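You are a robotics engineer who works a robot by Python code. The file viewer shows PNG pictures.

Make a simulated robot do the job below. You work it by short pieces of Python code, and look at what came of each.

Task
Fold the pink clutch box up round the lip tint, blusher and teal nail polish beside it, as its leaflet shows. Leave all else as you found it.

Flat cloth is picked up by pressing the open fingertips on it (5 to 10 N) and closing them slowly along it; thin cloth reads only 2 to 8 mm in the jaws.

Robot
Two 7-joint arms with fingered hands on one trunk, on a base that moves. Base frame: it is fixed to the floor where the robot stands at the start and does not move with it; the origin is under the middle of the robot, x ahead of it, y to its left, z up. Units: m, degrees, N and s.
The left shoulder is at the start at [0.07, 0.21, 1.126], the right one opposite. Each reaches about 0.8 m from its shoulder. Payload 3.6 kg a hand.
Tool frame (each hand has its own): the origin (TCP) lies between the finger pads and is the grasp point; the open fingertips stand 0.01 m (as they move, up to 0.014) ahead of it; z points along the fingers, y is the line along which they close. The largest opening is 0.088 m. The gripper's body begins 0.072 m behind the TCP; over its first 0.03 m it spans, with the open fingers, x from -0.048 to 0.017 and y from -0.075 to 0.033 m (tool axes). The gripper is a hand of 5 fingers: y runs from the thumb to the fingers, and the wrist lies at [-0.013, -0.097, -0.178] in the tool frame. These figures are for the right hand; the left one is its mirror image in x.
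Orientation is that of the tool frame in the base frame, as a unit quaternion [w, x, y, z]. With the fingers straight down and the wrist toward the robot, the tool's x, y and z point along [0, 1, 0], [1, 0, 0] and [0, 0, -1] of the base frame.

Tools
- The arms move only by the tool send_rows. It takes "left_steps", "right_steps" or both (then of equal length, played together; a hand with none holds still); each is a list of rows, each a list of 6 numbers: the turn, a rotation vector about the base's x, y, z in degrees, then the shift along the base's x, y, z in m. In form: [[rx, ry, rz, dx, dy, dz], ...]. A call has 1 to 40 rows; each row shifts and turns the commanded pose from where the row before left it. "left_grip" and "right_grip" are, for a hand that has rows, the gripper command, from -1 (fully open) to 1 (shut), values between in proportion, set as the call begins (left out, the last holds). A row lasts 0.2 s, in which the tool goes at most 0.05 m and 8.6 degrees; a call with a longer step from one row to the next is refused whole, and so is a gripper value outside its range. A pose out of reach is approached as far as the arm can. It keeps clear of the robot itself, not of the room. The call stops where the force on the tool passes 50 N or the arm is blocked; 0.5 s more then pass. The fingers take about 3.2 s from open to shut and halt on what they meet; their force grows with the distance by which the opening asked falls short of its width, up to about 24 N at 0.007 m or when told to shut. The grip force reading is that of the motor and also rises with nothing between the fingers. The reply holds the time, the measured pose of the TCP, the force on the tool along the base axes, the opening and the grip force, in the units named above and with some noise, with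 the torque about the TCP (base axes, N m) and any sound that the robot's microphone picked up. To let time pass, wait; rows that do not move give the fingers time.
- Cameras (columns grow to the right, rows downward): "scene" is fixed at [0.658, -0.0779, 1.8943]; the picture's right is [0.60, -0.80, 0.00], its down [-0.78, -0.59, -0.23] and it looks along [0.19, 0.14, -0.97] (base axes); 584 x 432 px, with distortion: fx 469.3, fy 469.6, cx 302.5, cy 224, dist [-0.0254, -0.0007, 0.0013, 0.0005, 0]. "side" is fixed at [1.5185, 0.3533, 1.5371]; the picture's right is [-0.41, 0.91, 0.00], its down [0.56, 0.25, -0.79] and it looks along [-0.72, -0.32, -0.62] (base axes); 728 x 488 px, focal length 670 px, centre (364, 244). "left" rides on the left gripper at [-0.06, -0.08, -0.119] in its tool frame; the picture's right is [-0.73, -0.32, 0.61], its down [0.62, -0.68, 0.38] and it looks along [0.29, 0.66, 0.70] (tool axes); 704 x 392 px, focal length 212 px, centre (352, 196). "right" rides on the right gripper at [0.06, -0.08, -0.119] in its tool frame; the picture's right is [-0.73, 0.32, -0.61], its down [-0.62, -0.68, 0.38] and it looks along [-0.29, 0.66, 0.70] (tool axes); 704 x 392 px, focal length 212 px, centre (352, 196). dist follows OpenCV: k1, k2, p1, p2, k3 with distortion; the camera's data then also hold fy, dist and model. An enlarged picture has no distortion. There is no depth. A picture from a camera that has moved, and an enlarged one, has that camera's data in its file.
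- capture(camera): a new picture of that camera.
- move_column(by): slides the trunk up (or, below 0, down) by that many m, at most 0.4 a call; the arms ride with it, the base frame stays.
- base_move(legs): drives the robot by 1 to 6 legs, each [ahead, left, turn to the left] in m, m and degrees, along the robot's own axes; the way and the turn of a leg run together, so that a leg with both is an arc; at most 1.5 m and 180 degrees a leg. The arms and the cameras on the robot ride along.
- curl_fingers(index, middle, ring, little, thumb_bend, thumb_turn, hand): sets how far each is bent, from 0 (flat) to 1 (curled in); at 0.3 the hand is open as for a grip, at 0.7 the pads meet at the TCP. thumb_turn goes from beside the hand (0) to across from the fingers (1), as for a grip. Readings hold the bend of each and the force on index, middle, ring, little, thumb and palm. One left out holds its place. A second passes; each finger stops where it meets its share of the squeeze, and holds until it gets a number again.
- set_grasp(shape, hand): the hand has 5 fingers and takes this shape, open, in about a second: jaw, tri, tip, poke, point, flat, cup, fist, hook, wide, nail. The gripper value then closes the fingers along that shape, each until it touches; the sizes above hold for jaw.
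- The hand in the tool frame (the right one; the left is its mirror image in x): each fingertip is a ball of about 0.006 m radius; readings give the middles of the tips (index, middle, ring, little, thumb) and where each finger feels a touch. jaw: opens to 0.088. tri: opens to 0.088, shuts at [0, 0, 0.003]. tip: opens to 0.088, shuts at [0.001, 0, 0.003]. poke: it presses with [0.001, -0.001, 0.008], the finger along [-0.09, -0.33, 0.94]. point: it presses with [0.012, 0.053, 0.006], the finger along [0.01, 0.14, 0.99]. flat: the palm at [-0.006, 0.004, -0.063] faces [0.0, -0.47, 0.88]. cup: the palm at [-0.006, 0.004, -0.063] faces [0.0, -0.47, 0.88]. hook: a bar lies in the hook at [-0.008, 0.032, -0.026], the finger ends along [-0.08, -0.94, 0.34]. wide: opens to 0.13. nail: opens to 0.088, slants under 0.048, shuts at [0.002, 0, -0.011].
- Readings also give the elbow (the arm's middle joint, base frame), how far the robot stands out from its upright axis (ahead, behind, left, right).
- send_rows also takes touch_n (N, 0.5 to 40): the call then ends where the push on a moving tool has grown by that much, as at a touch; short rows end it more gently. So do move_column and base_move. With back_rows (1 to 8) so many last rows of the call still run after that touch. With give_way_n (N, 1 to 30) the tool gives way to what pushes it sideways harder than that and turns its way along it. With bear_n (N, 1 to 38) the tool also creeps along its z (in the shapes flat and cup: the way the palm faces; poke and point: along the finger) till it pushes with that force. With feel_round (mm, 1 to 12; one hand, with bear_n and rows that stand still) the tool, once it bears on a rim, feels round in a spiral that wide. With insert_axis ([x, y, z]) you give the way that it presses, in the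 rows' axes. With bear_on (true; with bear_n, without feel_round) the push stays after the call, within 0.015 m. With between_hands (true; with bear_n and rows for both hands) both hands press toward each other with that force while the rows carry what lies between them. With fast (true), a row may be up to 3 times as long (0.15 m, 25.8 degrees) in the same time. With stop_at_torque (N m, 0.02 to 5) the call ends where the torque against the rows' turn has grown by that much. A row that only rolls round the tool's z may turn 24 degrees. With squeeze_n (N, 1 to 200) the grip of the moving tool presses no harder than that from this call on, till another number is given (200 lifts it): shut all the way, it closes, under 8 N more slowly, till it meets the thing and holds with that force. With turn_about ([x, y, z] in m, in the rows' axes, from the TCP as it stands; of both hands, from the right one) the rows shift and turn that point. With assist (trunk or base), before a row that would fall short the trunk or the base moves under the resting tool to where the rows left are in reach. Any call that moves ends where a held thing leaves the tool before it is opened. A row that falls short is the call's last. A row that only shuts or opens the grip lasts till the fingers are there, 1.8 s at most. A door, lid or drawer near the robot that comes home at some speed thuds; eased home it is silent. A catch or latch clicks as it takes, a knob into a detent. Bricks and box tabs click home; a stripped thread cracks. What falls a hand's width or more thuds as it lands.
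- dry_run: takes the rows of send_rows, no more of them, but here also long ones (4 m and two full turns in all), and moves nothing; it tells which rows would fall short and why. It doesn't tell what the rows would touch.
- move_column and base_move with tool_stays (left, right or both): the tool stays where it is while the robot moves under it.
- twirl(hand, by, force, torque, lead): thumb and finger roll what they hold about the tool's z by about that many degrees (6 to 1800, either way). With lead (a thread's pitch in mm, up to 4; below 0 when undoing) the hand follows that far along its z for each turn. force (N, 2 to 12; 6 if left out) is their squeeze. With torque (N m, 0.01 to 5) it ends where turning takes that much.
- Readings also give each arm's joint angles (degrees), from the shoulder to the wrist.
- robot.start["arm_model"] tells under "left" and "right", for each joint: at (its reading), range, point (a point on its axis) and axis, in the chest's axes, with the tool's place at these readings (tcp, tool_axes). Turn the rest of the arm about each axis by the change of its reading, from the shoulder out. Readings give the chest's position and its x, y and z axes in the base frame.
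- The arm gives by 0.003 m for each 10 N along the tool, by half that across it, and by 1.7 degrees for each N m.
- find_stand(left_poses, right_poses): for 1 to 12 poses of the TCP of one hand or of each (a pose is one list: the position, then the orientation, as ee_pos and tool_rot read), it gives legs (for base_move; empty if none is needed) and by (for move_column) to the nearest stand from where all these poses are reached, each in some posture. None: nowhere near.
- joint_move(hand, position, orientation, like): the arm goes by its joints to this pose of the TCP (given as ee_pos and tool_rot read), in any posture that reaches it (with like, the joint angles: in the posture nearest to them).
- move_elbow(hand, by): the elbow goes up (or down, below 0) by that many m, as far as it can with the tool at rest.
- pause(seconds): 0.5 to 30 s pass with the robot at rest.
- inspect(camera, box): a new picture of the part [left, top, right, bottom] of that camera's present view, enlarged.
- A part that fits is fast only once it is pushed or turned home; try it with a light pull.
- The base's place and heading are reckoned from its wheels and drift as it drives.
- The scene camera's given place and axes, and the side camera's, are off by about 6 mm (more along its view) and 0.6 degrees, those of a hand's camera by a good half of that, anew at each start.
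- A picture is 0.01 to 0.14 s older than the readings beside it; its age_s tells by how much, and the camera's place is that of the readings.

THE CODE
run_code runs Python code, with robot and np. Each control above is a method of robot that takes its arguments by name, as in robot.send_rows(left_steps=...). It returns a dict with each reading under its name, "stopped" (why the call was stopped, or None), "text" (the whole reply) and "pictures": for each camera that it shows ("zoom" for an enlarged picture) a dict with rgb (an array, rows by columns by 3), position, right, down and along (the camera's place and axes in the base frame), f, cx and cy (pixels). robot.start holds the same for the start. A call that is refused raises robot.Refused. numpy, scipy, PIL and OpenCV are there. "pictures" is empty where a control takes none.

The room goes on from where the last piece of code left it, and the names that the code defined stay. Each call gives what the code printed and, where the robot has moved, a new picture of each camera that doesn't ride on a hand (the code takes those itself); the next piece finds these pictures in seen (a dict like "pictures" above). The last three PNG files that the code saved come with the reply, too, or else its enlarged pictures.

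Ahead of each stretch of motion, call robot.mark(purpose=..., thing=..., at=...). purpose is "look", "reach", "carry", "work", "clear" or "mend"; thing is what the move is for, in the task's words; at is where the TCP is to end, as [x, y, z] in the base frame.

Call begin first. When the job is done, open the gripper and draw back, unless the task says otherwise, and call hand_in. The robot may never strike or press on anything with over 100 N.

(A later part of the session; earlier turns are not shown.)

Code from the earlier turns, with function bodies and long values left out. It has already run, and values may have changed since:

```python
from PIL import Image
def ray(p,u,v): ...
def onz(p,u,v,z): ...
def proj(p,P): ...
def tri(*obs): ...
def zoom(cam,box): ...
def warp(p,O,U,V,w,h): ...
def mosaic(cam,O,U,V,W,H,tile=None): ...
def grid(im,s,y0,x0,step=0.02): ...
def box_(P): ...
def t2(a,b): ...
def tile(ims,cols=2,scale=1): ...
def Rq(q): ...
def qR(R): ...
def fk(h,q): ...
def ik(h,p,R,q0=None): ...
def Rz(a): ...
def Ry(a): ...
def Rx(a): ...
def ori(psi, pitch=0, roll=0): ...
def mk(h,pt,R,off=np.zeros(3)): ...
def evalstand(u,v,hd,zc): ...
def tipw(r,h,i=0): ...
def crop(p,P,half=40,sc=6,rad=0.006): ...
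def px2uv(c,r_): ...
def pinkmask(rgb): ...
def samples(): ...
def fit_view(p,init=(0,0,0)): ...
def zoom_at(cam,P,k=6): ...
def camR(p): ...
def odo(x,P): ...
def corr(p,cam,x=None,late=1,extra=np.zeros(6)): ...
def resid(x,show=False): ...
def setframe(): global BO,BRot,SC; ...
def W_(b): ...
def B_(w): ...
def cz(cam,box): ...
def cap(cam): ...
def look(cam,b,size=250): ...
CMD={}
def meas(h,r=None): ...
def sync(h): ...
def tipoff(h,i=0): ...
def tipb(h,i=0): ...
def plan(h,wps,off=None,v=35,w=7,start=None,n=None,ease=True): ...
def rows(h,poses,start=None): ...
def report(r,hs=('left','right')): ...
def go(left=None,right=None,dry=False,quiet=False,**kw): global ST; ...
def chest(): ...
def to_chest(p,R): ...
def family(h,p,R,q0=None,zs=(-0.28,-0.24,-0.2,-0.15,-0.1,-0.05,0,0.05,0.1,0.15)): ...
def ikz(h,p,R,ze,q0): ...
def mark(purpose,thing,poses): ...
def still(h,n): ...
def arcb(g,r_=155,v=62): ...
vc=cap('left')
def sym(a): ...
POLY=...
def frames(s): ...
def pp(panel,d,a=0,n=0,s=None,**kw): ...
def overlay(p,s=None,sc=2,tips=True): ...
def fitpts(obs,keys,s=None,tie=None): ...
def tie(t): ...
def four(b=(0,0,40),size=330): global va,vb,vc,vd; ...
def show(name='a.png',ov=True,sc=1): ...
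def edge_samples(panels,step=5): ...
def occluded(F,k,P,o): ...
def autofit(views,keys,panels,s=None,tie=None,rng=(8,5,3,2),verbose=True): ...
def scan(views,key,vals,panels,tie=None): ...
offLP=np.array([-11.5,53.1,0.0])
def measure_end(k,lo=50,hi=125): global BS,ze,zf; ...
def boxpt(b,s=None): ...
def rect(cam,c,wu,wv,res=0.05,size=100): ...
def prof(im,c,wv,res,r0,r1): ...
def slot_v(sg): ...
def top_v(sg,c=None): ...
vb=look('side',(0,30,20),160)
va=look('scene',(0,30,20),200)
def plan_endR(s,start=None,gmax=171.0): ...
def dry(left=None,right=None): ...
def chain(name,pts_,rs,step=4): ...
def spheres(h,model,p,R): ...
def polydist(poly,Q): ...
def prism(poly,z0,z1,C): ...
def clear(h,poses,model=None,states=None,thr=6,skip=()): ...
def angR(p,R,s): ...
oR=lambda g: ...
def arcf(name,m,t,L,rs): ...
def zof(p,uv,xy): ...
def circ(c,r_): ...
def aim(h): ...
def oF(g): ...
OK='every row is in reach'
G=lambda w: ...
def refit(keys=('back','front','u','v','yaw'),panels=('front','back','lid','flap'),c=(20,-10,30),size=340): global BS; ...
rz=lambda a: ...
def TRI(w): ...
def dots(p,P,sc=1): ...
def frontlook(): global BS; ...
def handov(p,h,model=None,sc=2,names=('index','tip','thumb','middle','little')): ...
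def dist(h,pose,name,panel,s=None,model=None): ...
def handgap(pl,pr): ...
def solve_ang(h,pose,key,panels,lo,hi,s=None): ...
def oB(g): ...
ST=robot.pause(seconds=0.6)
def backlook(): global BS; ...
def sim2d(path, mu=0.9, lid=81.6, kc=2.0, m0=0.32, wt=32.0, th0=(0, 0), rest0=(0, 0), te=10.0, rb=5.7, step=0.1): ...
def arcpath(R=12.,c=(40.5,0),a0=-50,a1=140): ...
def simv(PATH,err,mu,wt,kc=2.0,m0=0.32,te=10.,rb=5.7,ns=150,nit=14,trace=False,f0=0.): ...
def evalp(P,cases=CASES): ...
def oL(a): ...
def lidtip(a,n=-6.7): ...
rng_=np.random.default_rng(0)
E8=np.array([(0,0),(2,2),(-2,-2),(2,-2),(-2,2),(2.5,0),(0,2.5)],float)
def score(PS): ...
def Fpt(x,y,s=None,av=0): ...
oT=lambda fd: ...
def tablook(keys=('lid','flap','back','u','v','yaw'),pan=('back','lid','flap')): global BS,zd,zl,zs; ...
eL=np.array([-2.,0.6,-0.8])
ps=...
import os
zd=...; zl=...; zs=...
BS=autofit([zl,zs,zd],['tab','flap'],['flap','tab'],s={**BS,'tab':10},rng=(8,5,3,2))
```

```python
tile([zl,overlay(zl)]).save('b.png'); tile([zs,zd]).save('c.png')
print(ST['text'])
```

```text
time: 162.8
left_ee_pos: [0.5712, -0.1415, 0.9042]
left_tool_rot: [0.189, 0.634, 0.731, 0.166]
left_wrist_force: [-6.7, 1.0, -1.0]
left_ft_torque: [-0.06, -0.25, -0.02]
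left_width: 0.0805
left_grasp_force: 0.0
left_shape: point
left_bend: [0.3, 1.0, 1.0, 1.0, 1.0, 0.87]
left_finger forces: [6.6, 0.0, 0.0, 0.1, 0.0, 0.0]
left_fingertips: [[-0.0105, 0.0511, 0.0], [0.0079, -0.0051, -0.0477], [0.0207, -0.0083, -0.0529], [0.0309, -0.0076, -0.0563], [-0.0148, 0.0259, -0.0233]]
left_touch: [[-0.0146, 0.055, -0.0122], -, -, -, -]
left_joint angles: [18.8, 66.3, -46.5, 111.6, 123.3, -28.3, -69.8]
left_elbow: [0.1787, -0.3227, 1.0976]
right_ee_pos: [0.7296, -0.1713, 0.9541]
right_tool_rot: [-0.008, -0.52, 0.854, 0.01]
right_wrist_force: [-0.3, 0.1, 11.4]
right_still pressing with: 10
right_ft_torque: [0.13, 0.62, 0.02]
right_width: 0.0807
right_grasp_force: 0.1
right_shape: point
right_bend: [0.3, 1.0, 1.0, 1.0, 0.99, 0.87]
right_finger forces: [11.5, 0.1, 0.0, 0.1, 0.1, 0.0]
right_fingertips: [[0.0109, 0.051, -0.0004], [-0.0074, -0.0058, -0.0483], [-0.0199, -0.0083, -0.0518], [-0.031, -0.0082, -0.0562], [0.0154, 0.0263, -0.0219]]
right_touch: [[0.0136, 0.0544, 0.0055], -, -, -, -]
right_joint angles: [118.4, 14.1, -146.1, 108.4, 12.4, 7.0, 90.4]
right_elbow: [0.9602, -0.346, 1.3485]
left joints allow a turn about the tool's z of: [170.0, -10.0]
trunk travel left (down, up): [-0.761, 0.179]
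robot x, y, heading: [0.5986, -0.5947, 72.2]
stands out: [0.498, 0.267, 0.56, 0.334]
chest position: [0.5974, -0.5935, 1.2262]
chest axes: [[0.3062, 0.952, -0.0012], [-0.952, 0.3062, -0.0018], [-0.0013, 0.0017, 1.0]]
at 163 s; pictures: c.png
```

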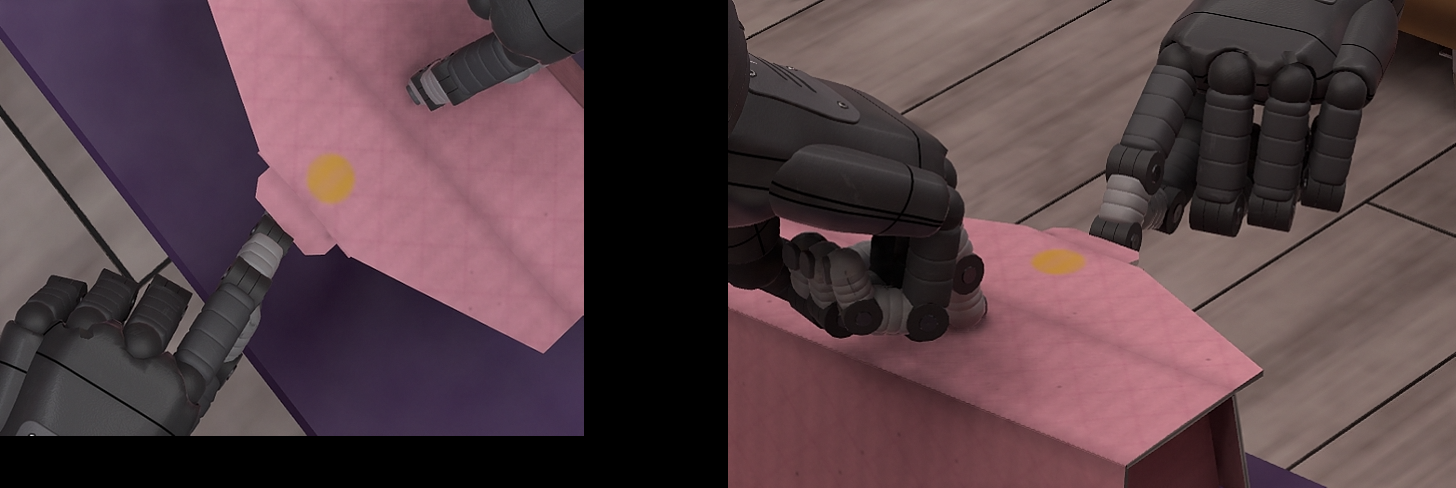

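View /workdir/runs/start0/b.png

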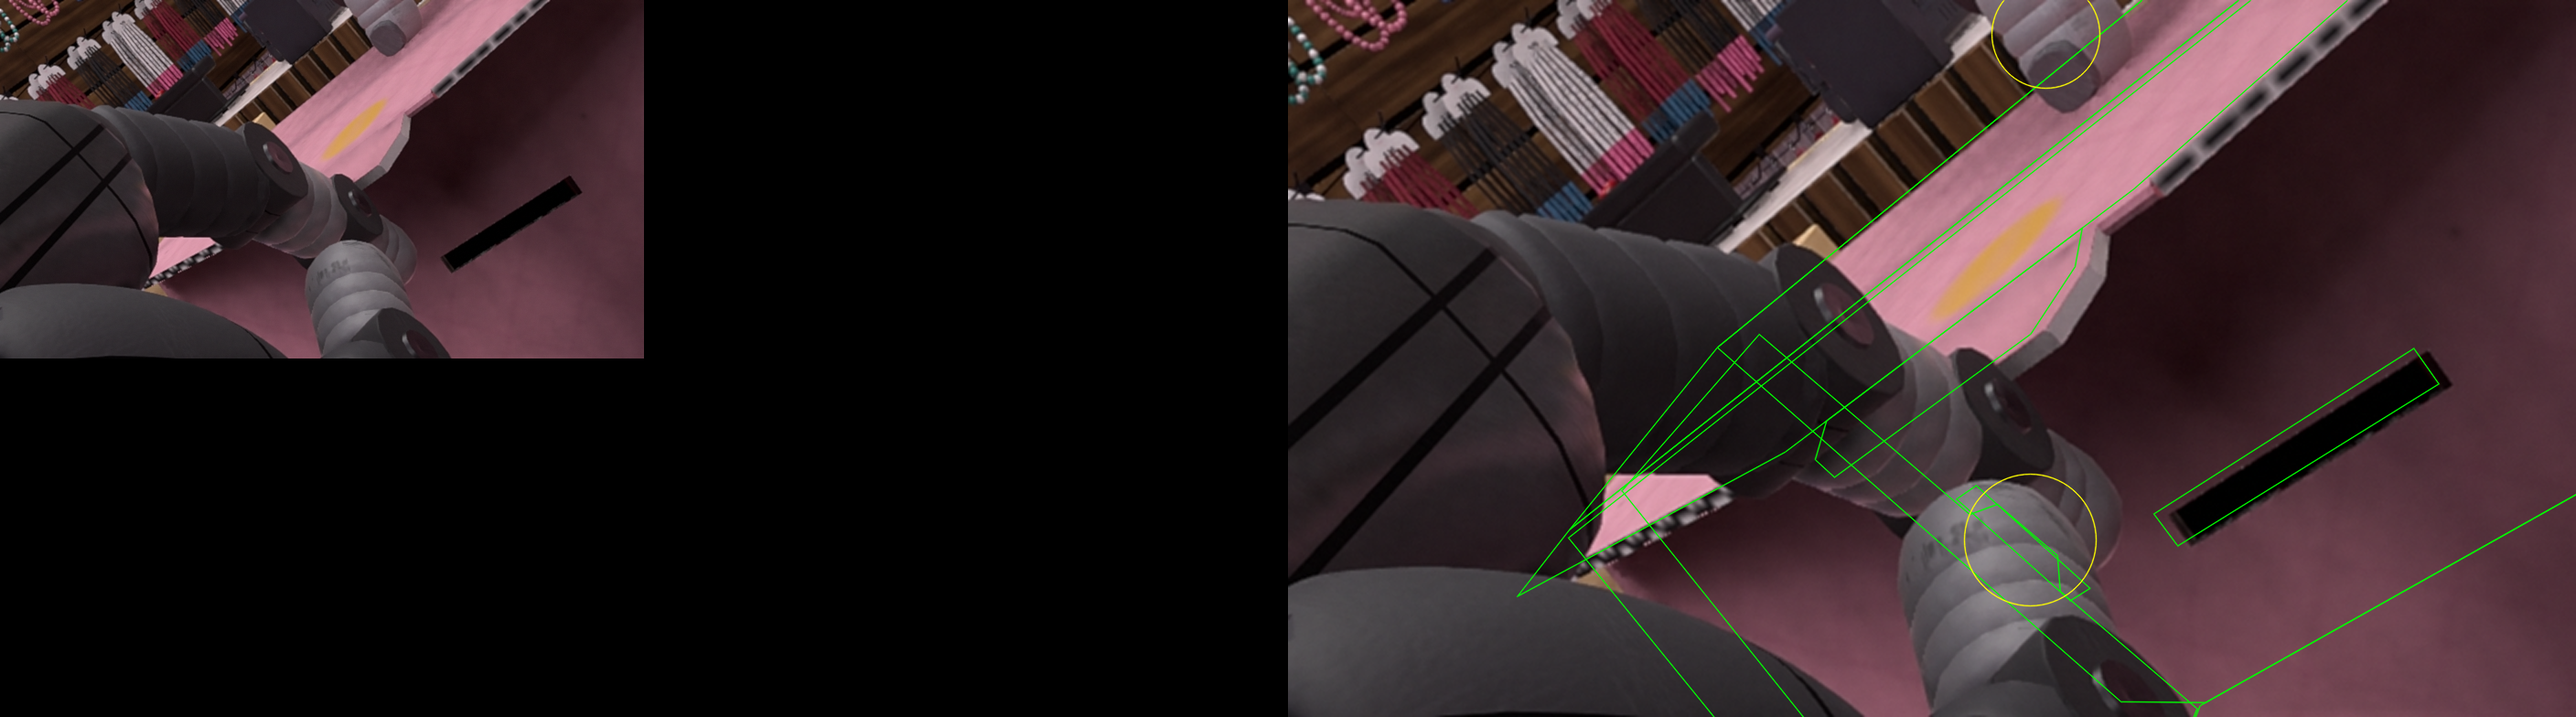

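```python
p0,R0_=CMD['left']
ps=[(p0+np.array([a,0,-b]),R0_) for a,b in((1.0,0.8),(2.3,1.3),(3.6,1.3),(4.5,1.0))]
mark('work','tab of the flap',ps)
r=go(left=ps)
def tablook(tabs=None,keys=('lid','flap','back','u','v','yaw'),pan=('back','lid','flap'),flaps=None):
    global BS,zl,zs,zd
    four((-30,-12,80),230)
    if flaps is not None: print('flap scan',scan([va,vb,vc],'flap',flaps,['flap']))
    BS=autofit([va,vb,vc],list(keys),list(pan),rng=(8,5,3,2))
    zl,zs,zd=look('left',pp('tab',0),70),look('scene',pp('tab',0),60),look('side',pp('lid',46,50),60)
    if tabs is not None: print('tab scan',scan([zl,zs],'tab',tabs,['tab']))
    print('F',pp('lid',46.7).round(1),'T',pp('tab',0).round(1),'tip',pp('tab',10.6).round(1),'L',tipb('left').round(1),'R',tipb('right').round(1))
    show(); tile([zl,zs,overlay(zl,sc=1),zd]).save('b.png')
tablook(np.arange(0,150,2.))
```

```text
stopped: None | time: 164.3 | left_touch: [[-0.0133, 0.0574, -0.0169], -, -, -, -] | right_still pressing with: 10 | right_touch: [[0.0126, 0.0548, 0.0049], -, -, -, -]
  left tcp [-110.9  -18.2   43.1] tip [-62.9 -12.4  69.3] err [-2.9  1.8 -2.8] 0.4deg F [-5.22 -0.   -2.  ] ff [4.5, 0.0, 0.0, 0.0, 0.0, 0.1] w 0.0001 q [ 19  66 -48 112 122 -28 -68] elb [-455. -275.  238.]
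  right tcp [ 45.8 -13.8  91.7] tip [ -6.3 -10.9  93.1] err [-0.2  0.4 -2. ] 0.8deg F [4.13 0.28 8.6 ] ff [8.8, 0.1, 0.1, 0.1, 0.0, 0.0] w 0.0807 q [ 119   14 -146  108   13    7   91] elb [ 309. -137.  490.]
n {(0, 'back'): 32, (0, 'lid'): 18, (0, 'flap'): 32, (1, 'back'): 24, (1, 'lid'): 13, (1, 'flap'): 20, (2, 'lid'): 3} med res 0.23
{'u': 4.6, 'v': -12.2, 'yaw': 0.8, 'tb': 0, 'tf': 0, 'endL': 88.6, 'endR': 90.8, 'front': 98.4, 'back': 99.9, 'lid': 81.9, 'flap': -9.5, 'tab': 11.6}
tab scan 50.0
F [-19.5 -12.5  87.9] T [-59.6 -13.1  93.3] tip [-67.5 -13.2  86.2] L [-62.9 -12.4  69.3] R [ -6.3 -10.9  93.1]
at 164 s; pictures: scene, side, a.png, b.png
```

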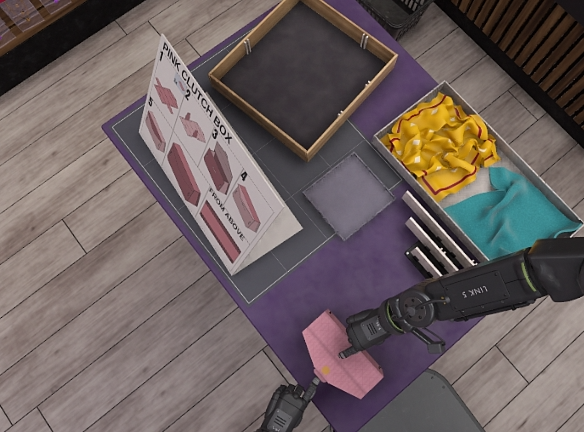

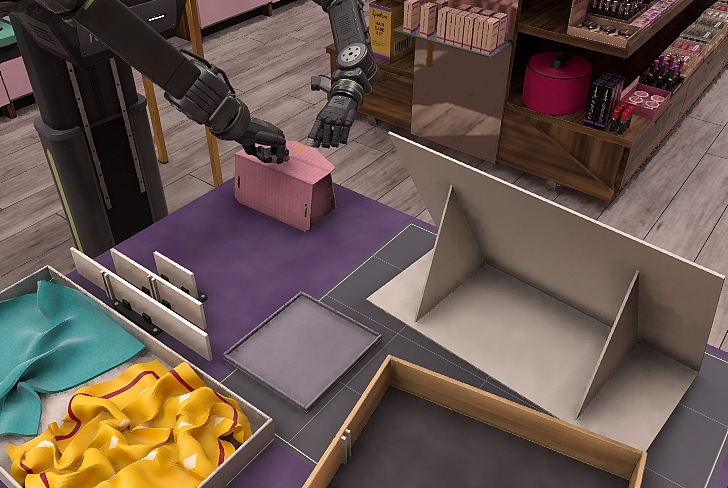

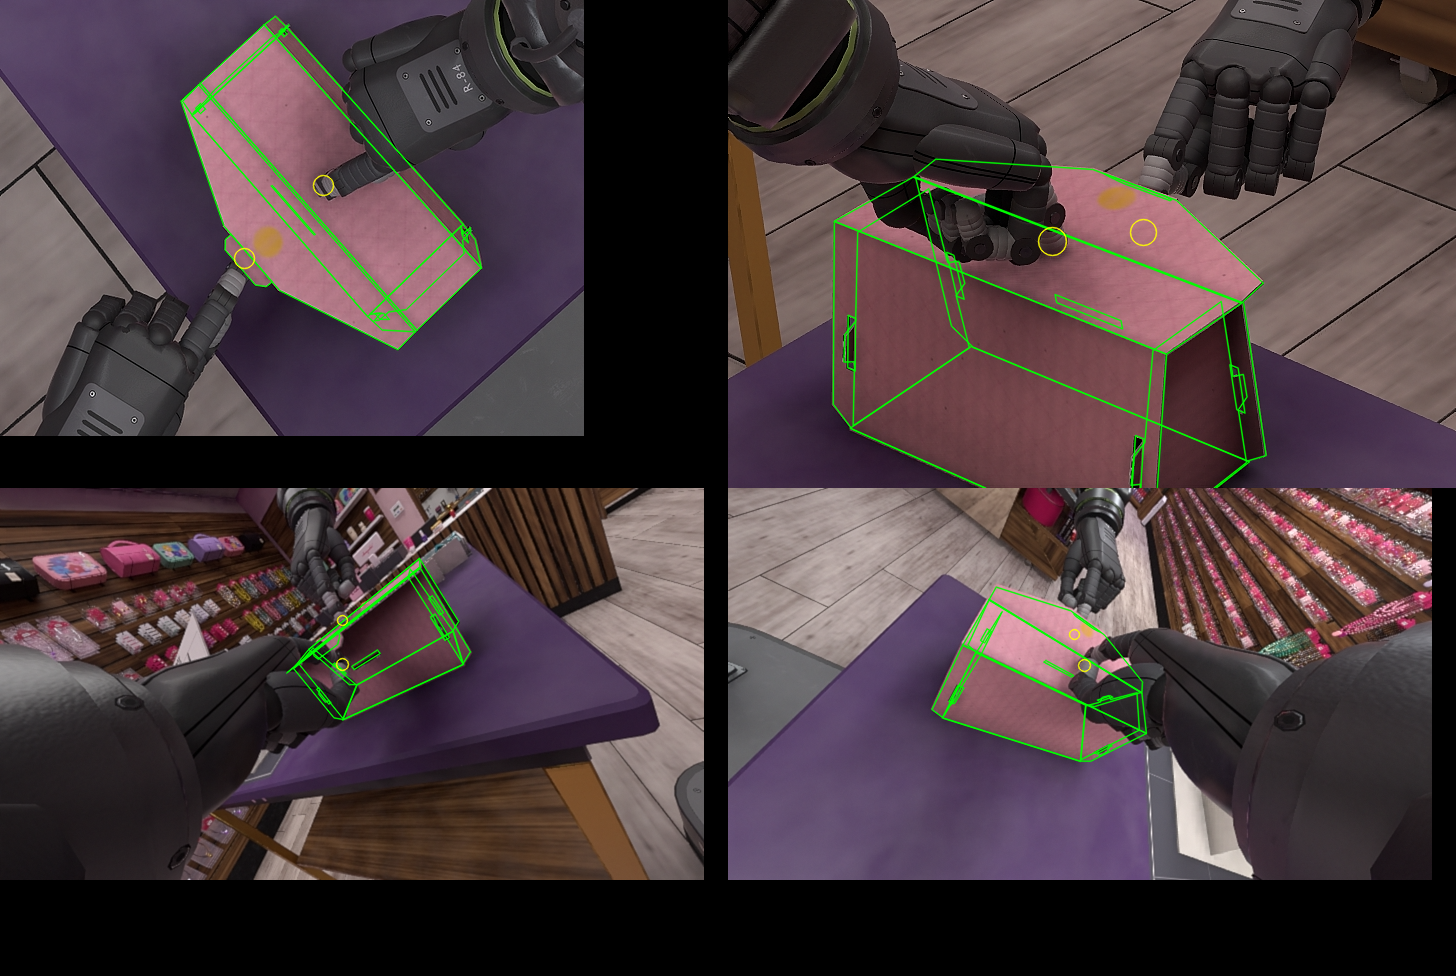

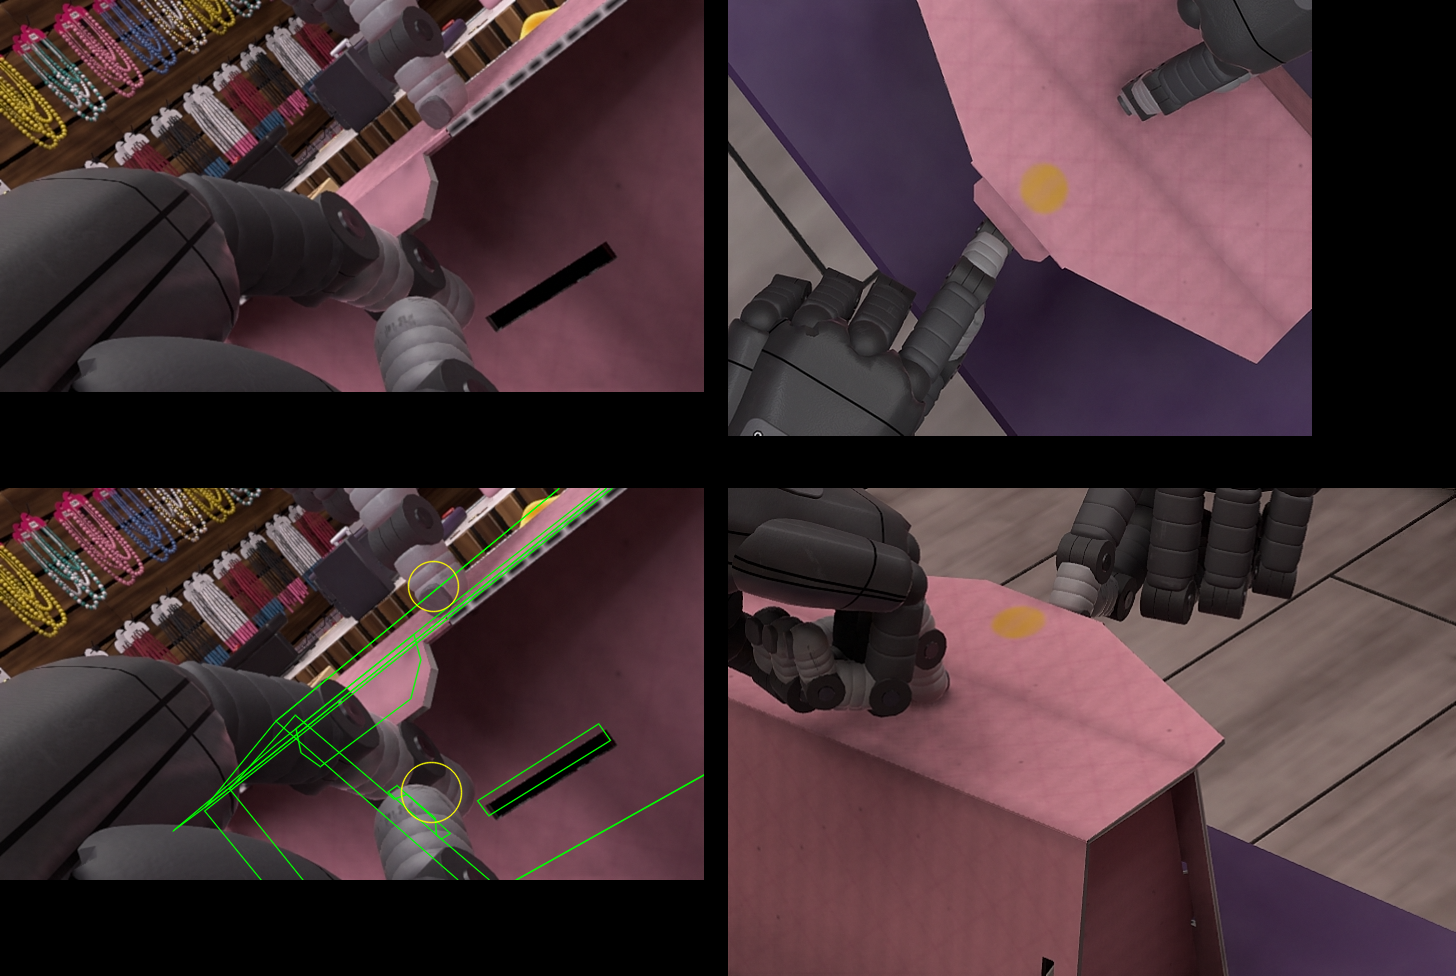

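```python
def simw(PATH,err,mu,Mt0,Mf0=68.,kc=1.5,te=10.,ns=130,nit=14,trace=False,st=(-8,50,2,20)):
    N,K,_=PATH.shape; f,t,fr,tr=[np.full(N,np.radians(float(x))) for x in st]; te=np.radians(te)
    tmax=t.copy();Fmax=t*0;fmin=f.copy(); FT=np.zeros((9,N)); prev=None; log=[]; rb=5.8
    for s_ in np.linspace(0,K-1-1e-9,ns):
        i=int(s_); B=PATH[:,i]*(1-(s_-i))+PATH[:,i+1]*(s_-i); e_=err*min(s_,1); b=B[:,0]+e_[:,0]+1j*(B[:,1]+e_[:,1]); ec=np.exp(-1j*np.radians(B[:,2]))
        e1=ec*np.exp(1j*np.radians(4.5)); dip=b+14*e1; e2=ec*np.exp(1j*np.radians(15))
        for it in range(nit):
            ef=np.exp(1j*f); et=np.exp(1j*(f+t)); T=40.5*ef; Mf=0;Mt=0;Fs=0
            if prev is None: prev=(b,ef,et,ec)
            pb,pef,pet,pec=prev
            for c in range(7):
                if c==0: l=b/ef; q=np.clip(l.real,0,39.5)+1j*np.clip(l.imag,-.95,.95); p=q*ef; p2=q*pef; cb=b; r_=rb
                elif c in(1,2):
                    cb=(b,dip)[c-1]; l=(cb-T)/et; q=np.clip(l.real,0,10.6)+1j*np.clip(l.imag,-.95,.95); p=T+q*et; p2=40.5*pef+q*pet; r_=(rb,6.3)[c-1]
                else:
                    q=(10.6-.95j,-.95j)[(c-3)%2]; o,e,Ln,ra,sl=((b,e1,14,rb,0.035),(dip,e2,23,6.3,0.04))[(c-3)//2]
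                    p=T+q*et; p2=40.5*pef+q*pet; al=((p-o)/e).real; cb=o+np.clip(al,0,Ln)*e; r_=np.where((al>0.5)&(al<Ln-0.5),ra+sl*al,0)
                d=np.abs(p-cb)+1e-9; n=(p-cb)/d; fn=kc*np.maximum(r_-d,0); tg=1j*n
                mv=p-(pb+(p-b)/ec*pec)
                FT[c]=np.clip(FT[c]+kc*((mv-(p-p2))*tg.conj()).real,-mu*fn,mu*fn); F=fn*n+FT[c]*tg; Fs=Fs+F
                Mf=Mf+(p.conj()*F).imag
                if c>0: Mt=Mt+((p-T).conj()*F).imag
            prev=(b,ef,et,ec)
            Mf=Mf-Mf0*np.clip((f-fr)/te,-1,1); Mt=Mt-Mt0*np.clip((t-tr)/te,-1,1)
            df=(Mf-Mt)/(kc*1640*3.2); da=Mt/(kc*112*3.2+130); f=f+df; t=t+da-df
        tr=np.maximum(tr,0.58*(t-0.279)); tmax=np.maximum(tmax,t); Fmax=np.maximum(Fmax,np.abs(Fs)); fmin=np.minimum(fmin,f)
        if trace: log.append(np.c_[np.full(N,s_),B,np.degrees(f),np.degrees(t),np.abs(Fs)])
    return (np.degrees(tmax),Fmax,np.degrees(fmin)) if not trace else np.array(log)
P0=np.array([(41,18.6,61),(34,19,60),(28,18,50),(24,14,35),(21,9,22),(20,5,15)],float)
def score(PS):
    n=len(PS);m=len(E8)
    a,c,d=simw(np.repeat(PS,m,0),np.tile(E8,(n,1)),0.4,23.,ns=90,nit=12)
    return (np.minimum(a,172)-1.5*np.maximum(-d-16,0)-0.5*c).reshape(n,m).mean(1)
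mu_=P0.copy(); sg=np.zeros_like(P0); sg[1:,:2]=2.
for it in range(14):
    PS=mu_+sg*rng_.standard_normal((60,)+P0.shape); PS[:,:,0]=np.maximum(PS[:,:,0],17); sc=score(PS)-0.6*(np.diff(PS[:,:,:2],2,axis=1)**2).sum((1,2))**0.5; el=PS[np.argsort(-sc)[:12]]; mu_=el.mean(0); sg=0.7*sg+0.3*el.std(0)
print(mu_.round(1).tolist(),score(np.array([P0,mu_])))
for M in(18,23,30): print(M,[x.round(0) for x in simw(np.tile(mu_,(7,1,1)),E8,0.4,M)])
print(simw(mu_[None],np.zeros((1,2)),0.4,23.,trace=True)[3::7,0].round(1))
```

```text
[[41.0, 18.6, 61.0], [35.0, 17.7, 60.0], [29.0, 15.5, 50.0], [24.3, 13.0, 35.0], [20.7, 9.9, 22.0], [17.8, 6.3, 15.0]] [48.6001 48.5151]
18 [array([50., 50., 50., 50., 50., 50., 50.]), array([3., 3., 3., 3., 3., 3., 3.]), array([-12.,  -9., -16., -13., -12., -10., -10.])]
23 [array([50., 50., 50., 50., 50., 50., 50.]), array([3., 3., 3., 3., 3., 3., 3.]), array([-13.,  -9., -16., -13., -12., -11., -10.])]
30 [array([50., 50., 50., 50., 50., 50., 50.]), array([3., 3., 3., 3., 3., 3., 3.]), array([-13.,  -9., -17., -13., -13., -11., -10.])]
[[  0.1  40.3  18.5  60.9  -6.2  16.6   2.5]
 [  0.4  38.7  18.2  60.6  -7.8  15.7   2.8]
 [  0.7  37.   18.   60.3  -9.7  15.3   2.7]
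 [  0.9  35.4  17.7  60.1 -11.6  15.2   2.5]
 [  1.2  33.8  17.2  58.  -12.4  15.1   2.3]
 [  1.5  32.1  16.7  55.3 -12.6  14.9   2.1]
 [  1.7  30.5  16.1  52.6 -12.7  14.8   2. ]
 [  2.   28.9  15.5  49.8 -12.7  14.7   1.9]
 [  2.3  27.6  14.8  45.7 -11.6  14.4   1.5]
 [  2.6  26.4  14.1  41.6 -10.5  14.2   1.4]
 [  2.8  25.1  13.4  37.6  -9.2  14.1   1.4]
 [  3.1  23.9  12.7  33.7  -8.1  14.    1.3]
 [  3.4  23.   11.8  30.2  -7.3  14.4   1.2]
 [  3.6  22.   11.   26.6  -6.5  14.9   1.1]
 [  3.9  21.   10.2  23.1  -5.6  15.6   1.1]
 [  4.2  20.2   9.2  20.7  -5.4  15.8   1.1]
 [  4.5  19.4   8.2  18.8  -5.4  15.8   1.1]
 [  4.7  18.6   7.3  16.9  -5.3  15.8   1. ]
 [  5.   17.8   6.3  15.   -5.3  15.8   1. ]]
at 164 s; pictures: none, as the robot has not moved
```

```python
def simw(PATH,err,mu,Mt0,Mf0=68.,kc=1.5,te=10.,ns=130,nit=14,trace=False,st=(-8,50,2,20)):
    N,K,_=PATH.shape; f,t,fr,tr=[np.full(N,np.radians(float(x))) for x in st]; te=np.radians(te)
    tmax=t.copy();Fmax=t*0;fmin=f.copy(); FT=np.full((9,N),-3.); prev=None; log=[]; rb=5.8
    for s_ in np.linspace(0,K-1-1e-9,ns):
        i=int(s_); B=PATH[:,i]*(1-(s_-i))+PATH[:,i+1]*(s_-i); e_=err*min(s_,1); b=B[:,0]+e_[:,0]+1j*(B[:,1]+e_[:,1]); ec=np.exp(-1j*np.radians(B[:,2]))
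        e1=ec*np.exp(1j*np.radians(4.5)); dip=b+14*e1; e2=ec*np.exp(1j*np.radians(15))
        for it in range(nit):
            ef=np.exp(1j*f); et=np.exp(1j*(f+t)); T=40.5*ef; Mf=0;Mt=0;Fs=0
            if prev is None: prev=(b,ef,et,ec)
            pb,pef,pet,pec=prev
            for c in range(4):
                if c==0: l=b/ef; q=np.clip(l.real,0,39.5); p=q*ef; p2=q*pef; cb=b; r_=rb
                elif c==1: l=(b-T)/et; q=np.clip(l.real,0,9.8); p=T+q*et; p2=40.5*pef+q*pet; cb=b; r_=np.where(l.real<9.8,rb,-2)
                else:
                    q=(9.8,0)[c-2]; p=T+q*et; p2=40.5*pef+q*pet
                    a1=np.clip(((p-b)/e1).real,0,14); a2=np.clip(((p-dip)/e2).real,0,23); c1=b+a1*e1;c2=dip+a2*e2; r1=rb+.035*a1;r2=6.3+.04*a2
                    m=np.abs(p-c1)-r1<np.abs(p-c2)-r2; cb=np.where(m,c1,c2); r_=np.where(m,r1,r2)
                d=np.abs(p-cb)+1e-9; n=(p-cb)/d; fn=kc*np.maximum(r_+.95-d,0); tg=1j*n
                mv=p-(pb+(p-b)/ec*pec)
                FT[c]=np.clip(FT[c]+kc*((mv-(p-p2))*tg.conj()).real,-mu*fn,mu*fn); F=fn*n+FT[c]*tg; Fs=Fs+F
                Mf=Mf+(p.conj()*F).imag
                if c>0: Mt=Mt+((p-T).conj()*F).imag
            prev=(b,ef,et,ec)
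            Mf=Mf-Mf0*np.clip((f-fr)/te,-1,1); Mt=Mt-Mt0*np.clip((t-tr)/te,-1,1)
            df=(Mf-Mt)/(kc*1640*3.2); da=Mt/(kc*112*3.2+130); f=f+df; t=t+da-df
        tr=np.maximum(tr,0.58*(t-0.279)); tmax=np.maximum(tmax,t); Fmax=np.maximum(Fmax,np.abs(Fs)); fmin=np.minimum(fmin,f)
        if trace: log.append(np.c_[np.full(N,s_),B,np.degrees(f),np.degrees(t),np.abs(Fs)])
    return (np.degrees(tmax),Fmax,np.degrees(fmin)) if not trace else np.array(log)
for P in ([(41.5,17,61),(34,19,61),(28,18,52),(24,14,37),(21,9,23),(20,5,15)],
          [(41.5,17,61),(36,20,68),(30,19,56),(25,15,39),(22,10,24),(20,5,15)]):
    P=np.array(P,float); print(P.tolist())
    for mu in(0.42,0.5):
        for M in(20,26): print(mu,M,[x.round(0) for x in simw(np.tile(P,(7,1,1)),E8,mu,M)])
    print(simw(P[None],np.zeros((1,2)),0.48,22.,trace=True)[1::9,0].round(1))
```

```text
[[41.5, 17.0, 61.0], [34.0, 19.0, 61.0], [28.0, 18.0, 52.0], [24.0, 14.0, 37.0], [21.0, 9.0, 23.0], [20.0, 5.0, 15.0]]
0.42 20 [array([50., 50., 50., 50., 50., 50., 50.]), array([4., 4., 4., 4., 4., 4., 4.]), array([-14., -10., -18., -14., -14., -12., -12.])]
0.42 26 [array([50., 50., 50., 50., 50., 50., 50.]), array([4., 4., 4., 4., 4., 4., 4.]), array([-14., -10., -18., -15., -14., -12., -12.])]
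0.5 20 [array([133., 115., 154., 121., 145., 116., 128.]), array([5., 5., 5., 5., 5., 5., 5.]), array([-18., -14., -22., -19., -14., -16., -15.])]
0.5 26 [array([50., 50., 50., 50., 50., 50., 50.]), array([5., 5., 5., 5., 5., 5., 5.]), array([-14., -10., -18., -14., -14., -12., -12.])]
[[  0.   41.2  17.1  61.   -7.9  32.9   4.7]
 [  0.4  38.6  17.8  61.   -9.7  17.3   3.3]
 [  0.7  36.   18.5  61.  -12.2  16.9   3. ]
 [  1.1  33.5  18.9  60.2 -14.   16.5   2.7]
 [  1.4  31.4  18.6  57.1 -14.2  16.2   2.5]
 [  1.8  29.3  18.2  54.  -14.1  15.9   2.3]
 [  2.1  27.5  17.5  50.  -13.6  15.2   1.8]
 [  2.5  26.1  16.1  44.8 -12.4  14.    1.4]
 [  2.8  24.7  14.7  39.6 -11.1  13.9   1.4]
 [  3.2  23.5  13.1  34.5 -10.   13.8   1.4]
 [  3.5  22.4  11.4  29.6  -9.2  13.7   1.4]
 [  3.9  21.4   9.6  24.7  -8.4  13.7   1.4]
 [  4.2  20.8   8.1  21.2  -8.   13.5   1.5]
 [  4.6  20.4   6.7  18.4  -7.9  13.5   1.5]
 [  4.9  20.1   5.3  15.6  -7.8  13.5   1.5]]
[[41.5, 17.0, 61.0], [36.0, 20.0, 68.0], [30.0, 19.0, 56.0], [25.0, 15.0, 39.0], [22.0, 10.0, 24.0], [20.0, 5.0, 15.0]]
0.42 20 [array([50., 50., 50., 50., 50., 50., 50.]), array([4., 4., 4., 4., 4., 4., 4.]), array([-16., -11., -21., -15., -17., -13., -14.])]
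0.42 26 [array([50., 50., 50., 50., 50., 50., 50.]), array([4., 4., 4., 4., 4., 4., 4.]), array([-16., -11., -21., -16., -17., -13., -14.])]
0.5 20 [array([129., 113., 148., 117., 140., 112., 125.]), array([5., 5., 5., 5., 5., 5., 5.]), array([-17., -13., -23., -18., -13., -15., -14.])]
0.5 26 [array([50., 50., 50., 50., 50., 50., 50.]), array([5., 5., 5., 5., 5., 5., 5.]), array([-16., -11., -21., -15., -17., -12., -13.])]
[[  0.   41.3  17.1  61.3  -7.8  33.4   4.8]
 [  0.4  39.4  18.2  63.7  -9.9  17.9   3.7]
 [  0.7  37.4  19.2  66.2 -13.3  17.6   3.6]
 [  1.1  35.5  19.9  67.  -16.1  17.2   3.2]
 [  1.4  33.4  19.6  62.8 -15.6  16.5   2.7]
 [  1.8  31.3  19.2  58.6 -14.8  16.1   2.4]
 [  2.1  29.3  18.5  53.8 -13.8  15.3   1.8]
 [  2.5  27.6  17.1  47.8 -12.5  14.1   1.4]
 [  2.8  25.9  15.7  41.9 -11.   14.    1.4]
 [  3.2  24.5  14.1  36.3  -9.7  13.9   1.4]
 [  3.5  23.4  12.4  31.1  -8.7  13.8   1.4]
 [  3.9  22.4  10.6  25.9  -7.8  13.8   1.4]
 [  4.2  21.6   8.9  22.   -7.6  13.8   1.4]
 [  4.6  20.9   7.1  18.8  -7.7  13.7   1.5]
 [  4.9  20.2   5.4  15.7  -7.8  13.7   1.4]]
at 164 s; pictures: none, as the robot has not moved
```

```python
P0=np.array([(41.5,17,61),(34,18,63),(28,17,54),(24,13,38),(21,9,23),(19,4,12)],float)
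def score(PS):
    n=len(PS);m=len(E8)
    a,c,d=simw(np.repeat(PS,m,0),np.tile(E8,(n,1)),0.58,22.,ns=90,nit=12)
    return (np.minimum(a,172)-1.5*np.maximum(-d-18,0)-0.5*c).reshape(n,m).mean(1)
mu_=P0.copy(); sg=np.zeros_like(P0); sg[1:,:2]=2.
for it in range(14):
    PS=mu_+sg*rng_.standard_normal((60,)+P0.shape); PS[:,:,0]=np.maximum(PS[:,:,0],14); sc=score(PS)-0.6*(np.diff(PS[:,:,:2],2,axis=1)**2).sum((1,2))**0.5; el=PS[np.argsort(-sc)[:12]]; mu_=el.mean(0); sg=0.7*sg+0.3*el.std(0)
print(mu_.round(1).tolist(),score(np.array([P0,mu_])))
for mu in(0.52,0.6,0.9): print(mu,[x.round(0) for x in simw(np.tile(mu_,(7,1,1)),E8,mu,21.)])
print(simw(mu_[None],np.zeros((1,2)),0.58,22.,trace=True)[3::7,0].round(1))
print(autofit([zl,zs,zd],['tab','flap'],['flap','tab'],rng=(5,3,2))['tab'])
```

```text
[[41.5, 17.0, 61.0], [33.6, 17.2, 63.0], [26.0, 14.7, 54.0], [19.1, 10.4, 38.0], [14.4, 5.5, 23.0], [14.1, 4.9, 12.0]] [130.8937 168.7807]
0.52 [array([175., 171., 177., 177., 172., 174., 171.]), array([5., 5., 5., 5., 5., 5., 5.]), array([-13., -10., -17., -16., -12., -13., -10.])]
0.6 [array([175., 172., 177., 177., 172., 175., 171.]), array([5., 5., 5., 5., 6., 5., 5.]), array([-13., -10., -17., -16., -12., -13., -10.])]
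0.9 [array([176., 172., 178., 178., 173., 176., 172.]), array([6., 5., 7., 5., 9., 5., 7.]), array([-13., -10., -17., -15., -11., -12., -10.])]
[[  0.1  40.6  17.   61.2  -9.3  61.3   4.7]
 [  0.4  38.4  17.1  61.8 -11.4  83.1   3.4]
 [  0.7  36.3  17.1  62.3 -12.   99.3   2.9]
 [  0.9  34.1  17.2  62.9 -11.5 114.5   2.7]
 [  1.2  32.   16.7  61.2 -11.1 125.5   2.5]
 [  1.5  30.   16.   58.7 -10.6 135.3   2.4]
 [  1.7  27.9  15.3  56.3 -11.  143.    3.5]
 [  2.   25.9  14.6  53.8 -11.9 148.1   4.1]
 [  2.3  24.   13.4  49.4 -12.6 151.5   3.6]
 [  2.6  22.1  12.3  45.1 -13.  155.1   3.2]
 [  2.8  20.3  11.1  40.7 -13.1 158.8   3. ]
 [  3.1  18.6   9.9  36.5 -13.  162.4   2.8]
 [  3.4  17.3   8.6  32.4 -12.8 165.9   2.7]
 [  3.6  16.1   7.3  28.3 -12.6 169.4   2.6]
 [  3.9  14.8   5.9  24.3 -12.2 172.8   2.5]
 [  4.2  14.3   5.4  21.  -11.1 173.4   2.3]
 [  4.5  14.2   5.3  18.  -10.4 171.1   2.2]
 [  4.7  14.2   5.1  15.  -10.5 166.    2.3]
 [  5.   14.1   4.9  12.  -11.4 158.4   2.3]]
n {(1, 'flap'): 25, (1, 'tab'): 9, (2, 'flap'): 20} med res 0.39
{'u': 4.6, 'v': -12.2, 'yaw': 0.8, 'tb': 0, 'tf': 0, 'endL': 88.6, 'endR': 90.8, 'front': 98.4, 'back': 99.9, 'lid': 81.9, 'flap': -9.6, 'tab': 55.9}
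55.8942045680128
at 164 s; pictures: none, as the robot has not moved
```

```python
tl0=CMD['left'][0]+CMD['left'][1]@offLP
def wpt(x,y): return tl0+np.array([41.5-x,0,17-y])
ps=plan('left',[(wpt(34,18),oT(62)),(wpt(26.5,15.3),oT(54))],off=offLP,v=2.8,w=5)
if dry(left=ps)==OK:
    mark('work','tab of the flap',ps)
    r=go(left=ps)
    tablook(np.arange(0,178,2.))
```

```text
stopped: None | time: 166.5 | left_touch: [[-0.011, 0.0535, -0.0257], -, -, -, -] | right_still pressing with: 10 | right_touch: [[0.0131, 0.0574, 0.0033], -, -, -, -]
  left tcp [-92.  -18.3  38.7] tip [-47.6 -12.7  70.8] err [-2.4  1.  -3.3] 0.5deg F [-1.43  1.43 -2.7 ] ff [3.0, 0.0, 0.0, 0.0, 0.1, 0.1] w 0.0001 q [ 14  61 -43 109 130 -28 -80] elb [-446. -277.  209.]
  right tcp [ 46.8 -12.8  91.2] tip [ -8.4 -10.2  93.6] err [ 0.8  1.3 -2.5] 0.8deg F [ 3.81 -0.1   9.3 ] ff [8.7, 0.0, 0.0, 0.0, 0.1, 0.0] w 0.0 q [ 119   14 -146  108   13    7   90] elb [ 308. -138.  491.]
n {(0, 'back'): 32, (0, 'lid'): 18, (0, 'flap'): 32, (1, 'back'): 24, (1, 'lid'): 12, (1, 'flap'): 20, (2, 'lid'): 4, (2, 'flap'): 2} med res 0.24
{'u': 4.5, 'v': -12.2, 'yaw': 0.8, 'tb': 0, 'tf': 0, 'endL': 88.6, 'endR': 90.8, 'front': 98.4, 'back': 100.5, 'lid': 81.3, 'flap': -21.8, 'tab': 50.0}
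tab scan 108.0
F [-20.6 -12.6  87.7] T [-58.6 -13.2 101.6] tip [-59.  -13.2  91. ] L [-47.6 -12.7  70.8] R [ -8.4 -10.2  93.6]
at 166 s; pictures: scene, side, a.png, b.png
```

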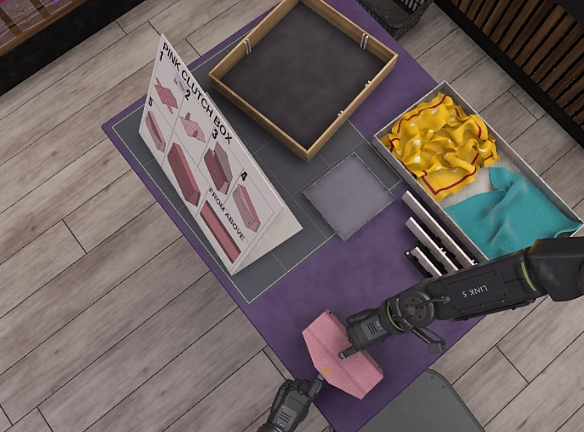

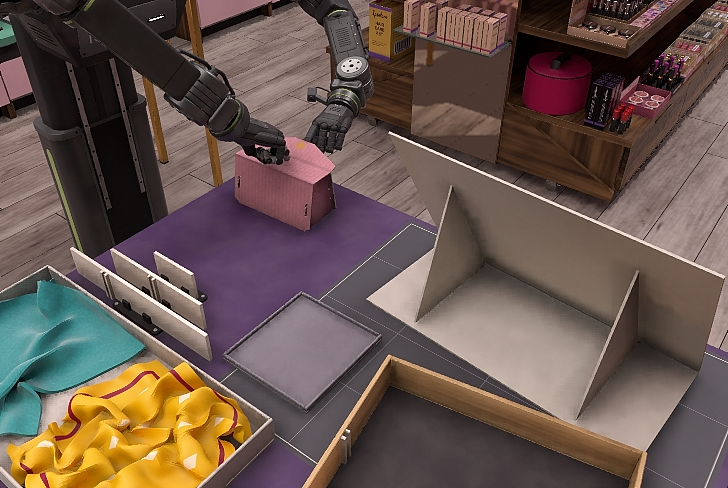

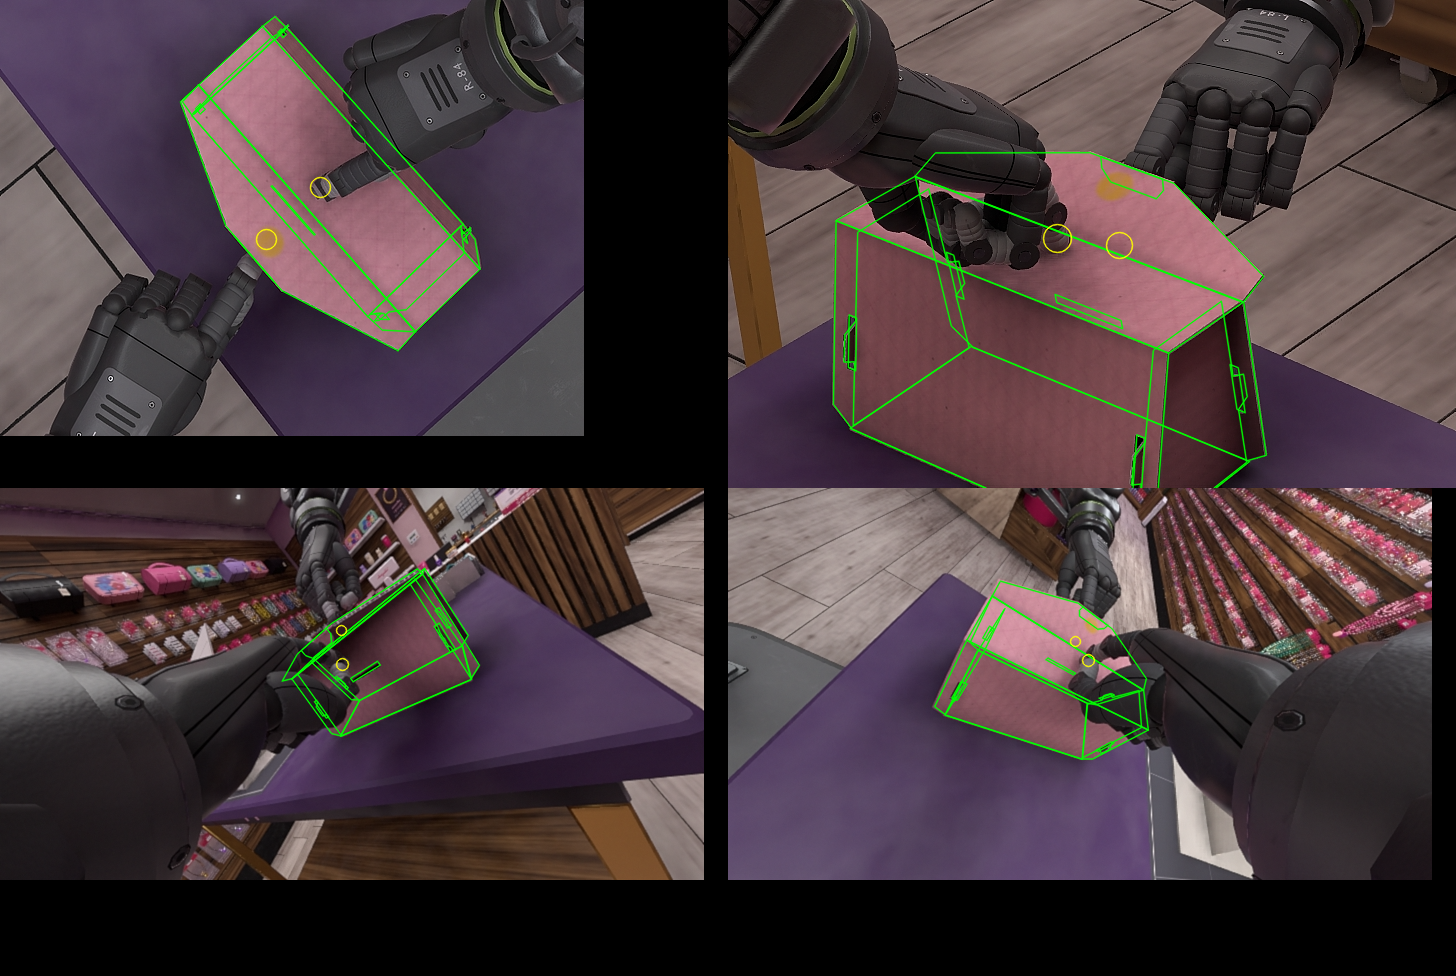

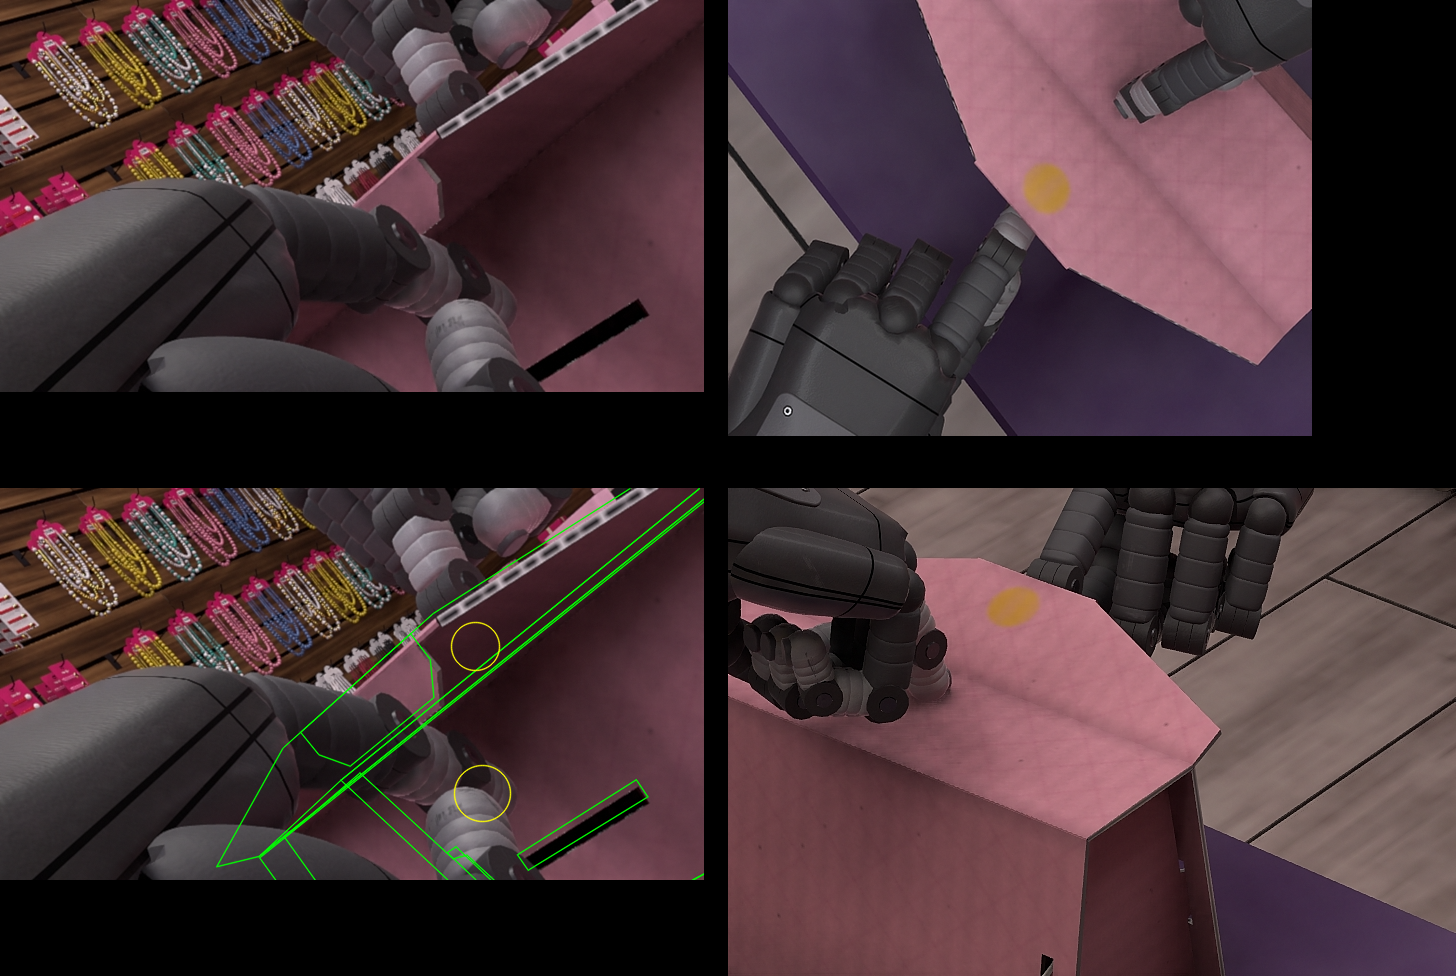

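```python
zl=look('left',pp('tab',5,-12),30)
Image.fromarray(zl['rgb']).resize((1408,784),Image.LANCZOS).save('a.png')
print(POLY['tab'].round(1).tolist(),POLY['flap'].round(1).tolist())
for t in(90,100,110,120,130,140):
    print(t,[(2*proj(zl,W_(pp('tab',d,a,-.95,tab=t)))).round(0).tolist() for d,a in POLY['tab'] if a<0],(2*proj(zl,W_(pp('flap',40.5,-22,-.95)))).round(0))
```

```text
[[0.0, 16.0], [5.3, 16.0], [10.6, 11.9], [10.6, -11.9], [5.3, -16.0], [0.0, -16.0]] [[0.0, 84.8], [14.2, 84.8], [40.5, 21.8], [40.5, 16.0], [40.5, -16.0], [40.5, -21.8], [14.2, -84.8], [0.0, -84.8]]
90 [[723.0, 475.0], [726.0, 365.0], [686.0, 292.0]] [752. 222.]
100 [[741.0, 473.0], [736.0, 366.0], [688.0, 294.0]] [752. 222.]
110 [[756.0, 468.0], [744.0, 365.0], [689.0, 296.0]] [752. 222.]
120 [[767.0, 458.0], [751.0, 361.0], [691.0, 298.0]] [752. 222.]
130 [[776.0, 445.0], [757.0, 356.0], [693.0, 300.0]] [752. 222.]
140 [[780.0, 428.0], [760.0, 348.0], [695.0, 302.0]] [752. 222.]
at 166 s; pictures: a.png
```

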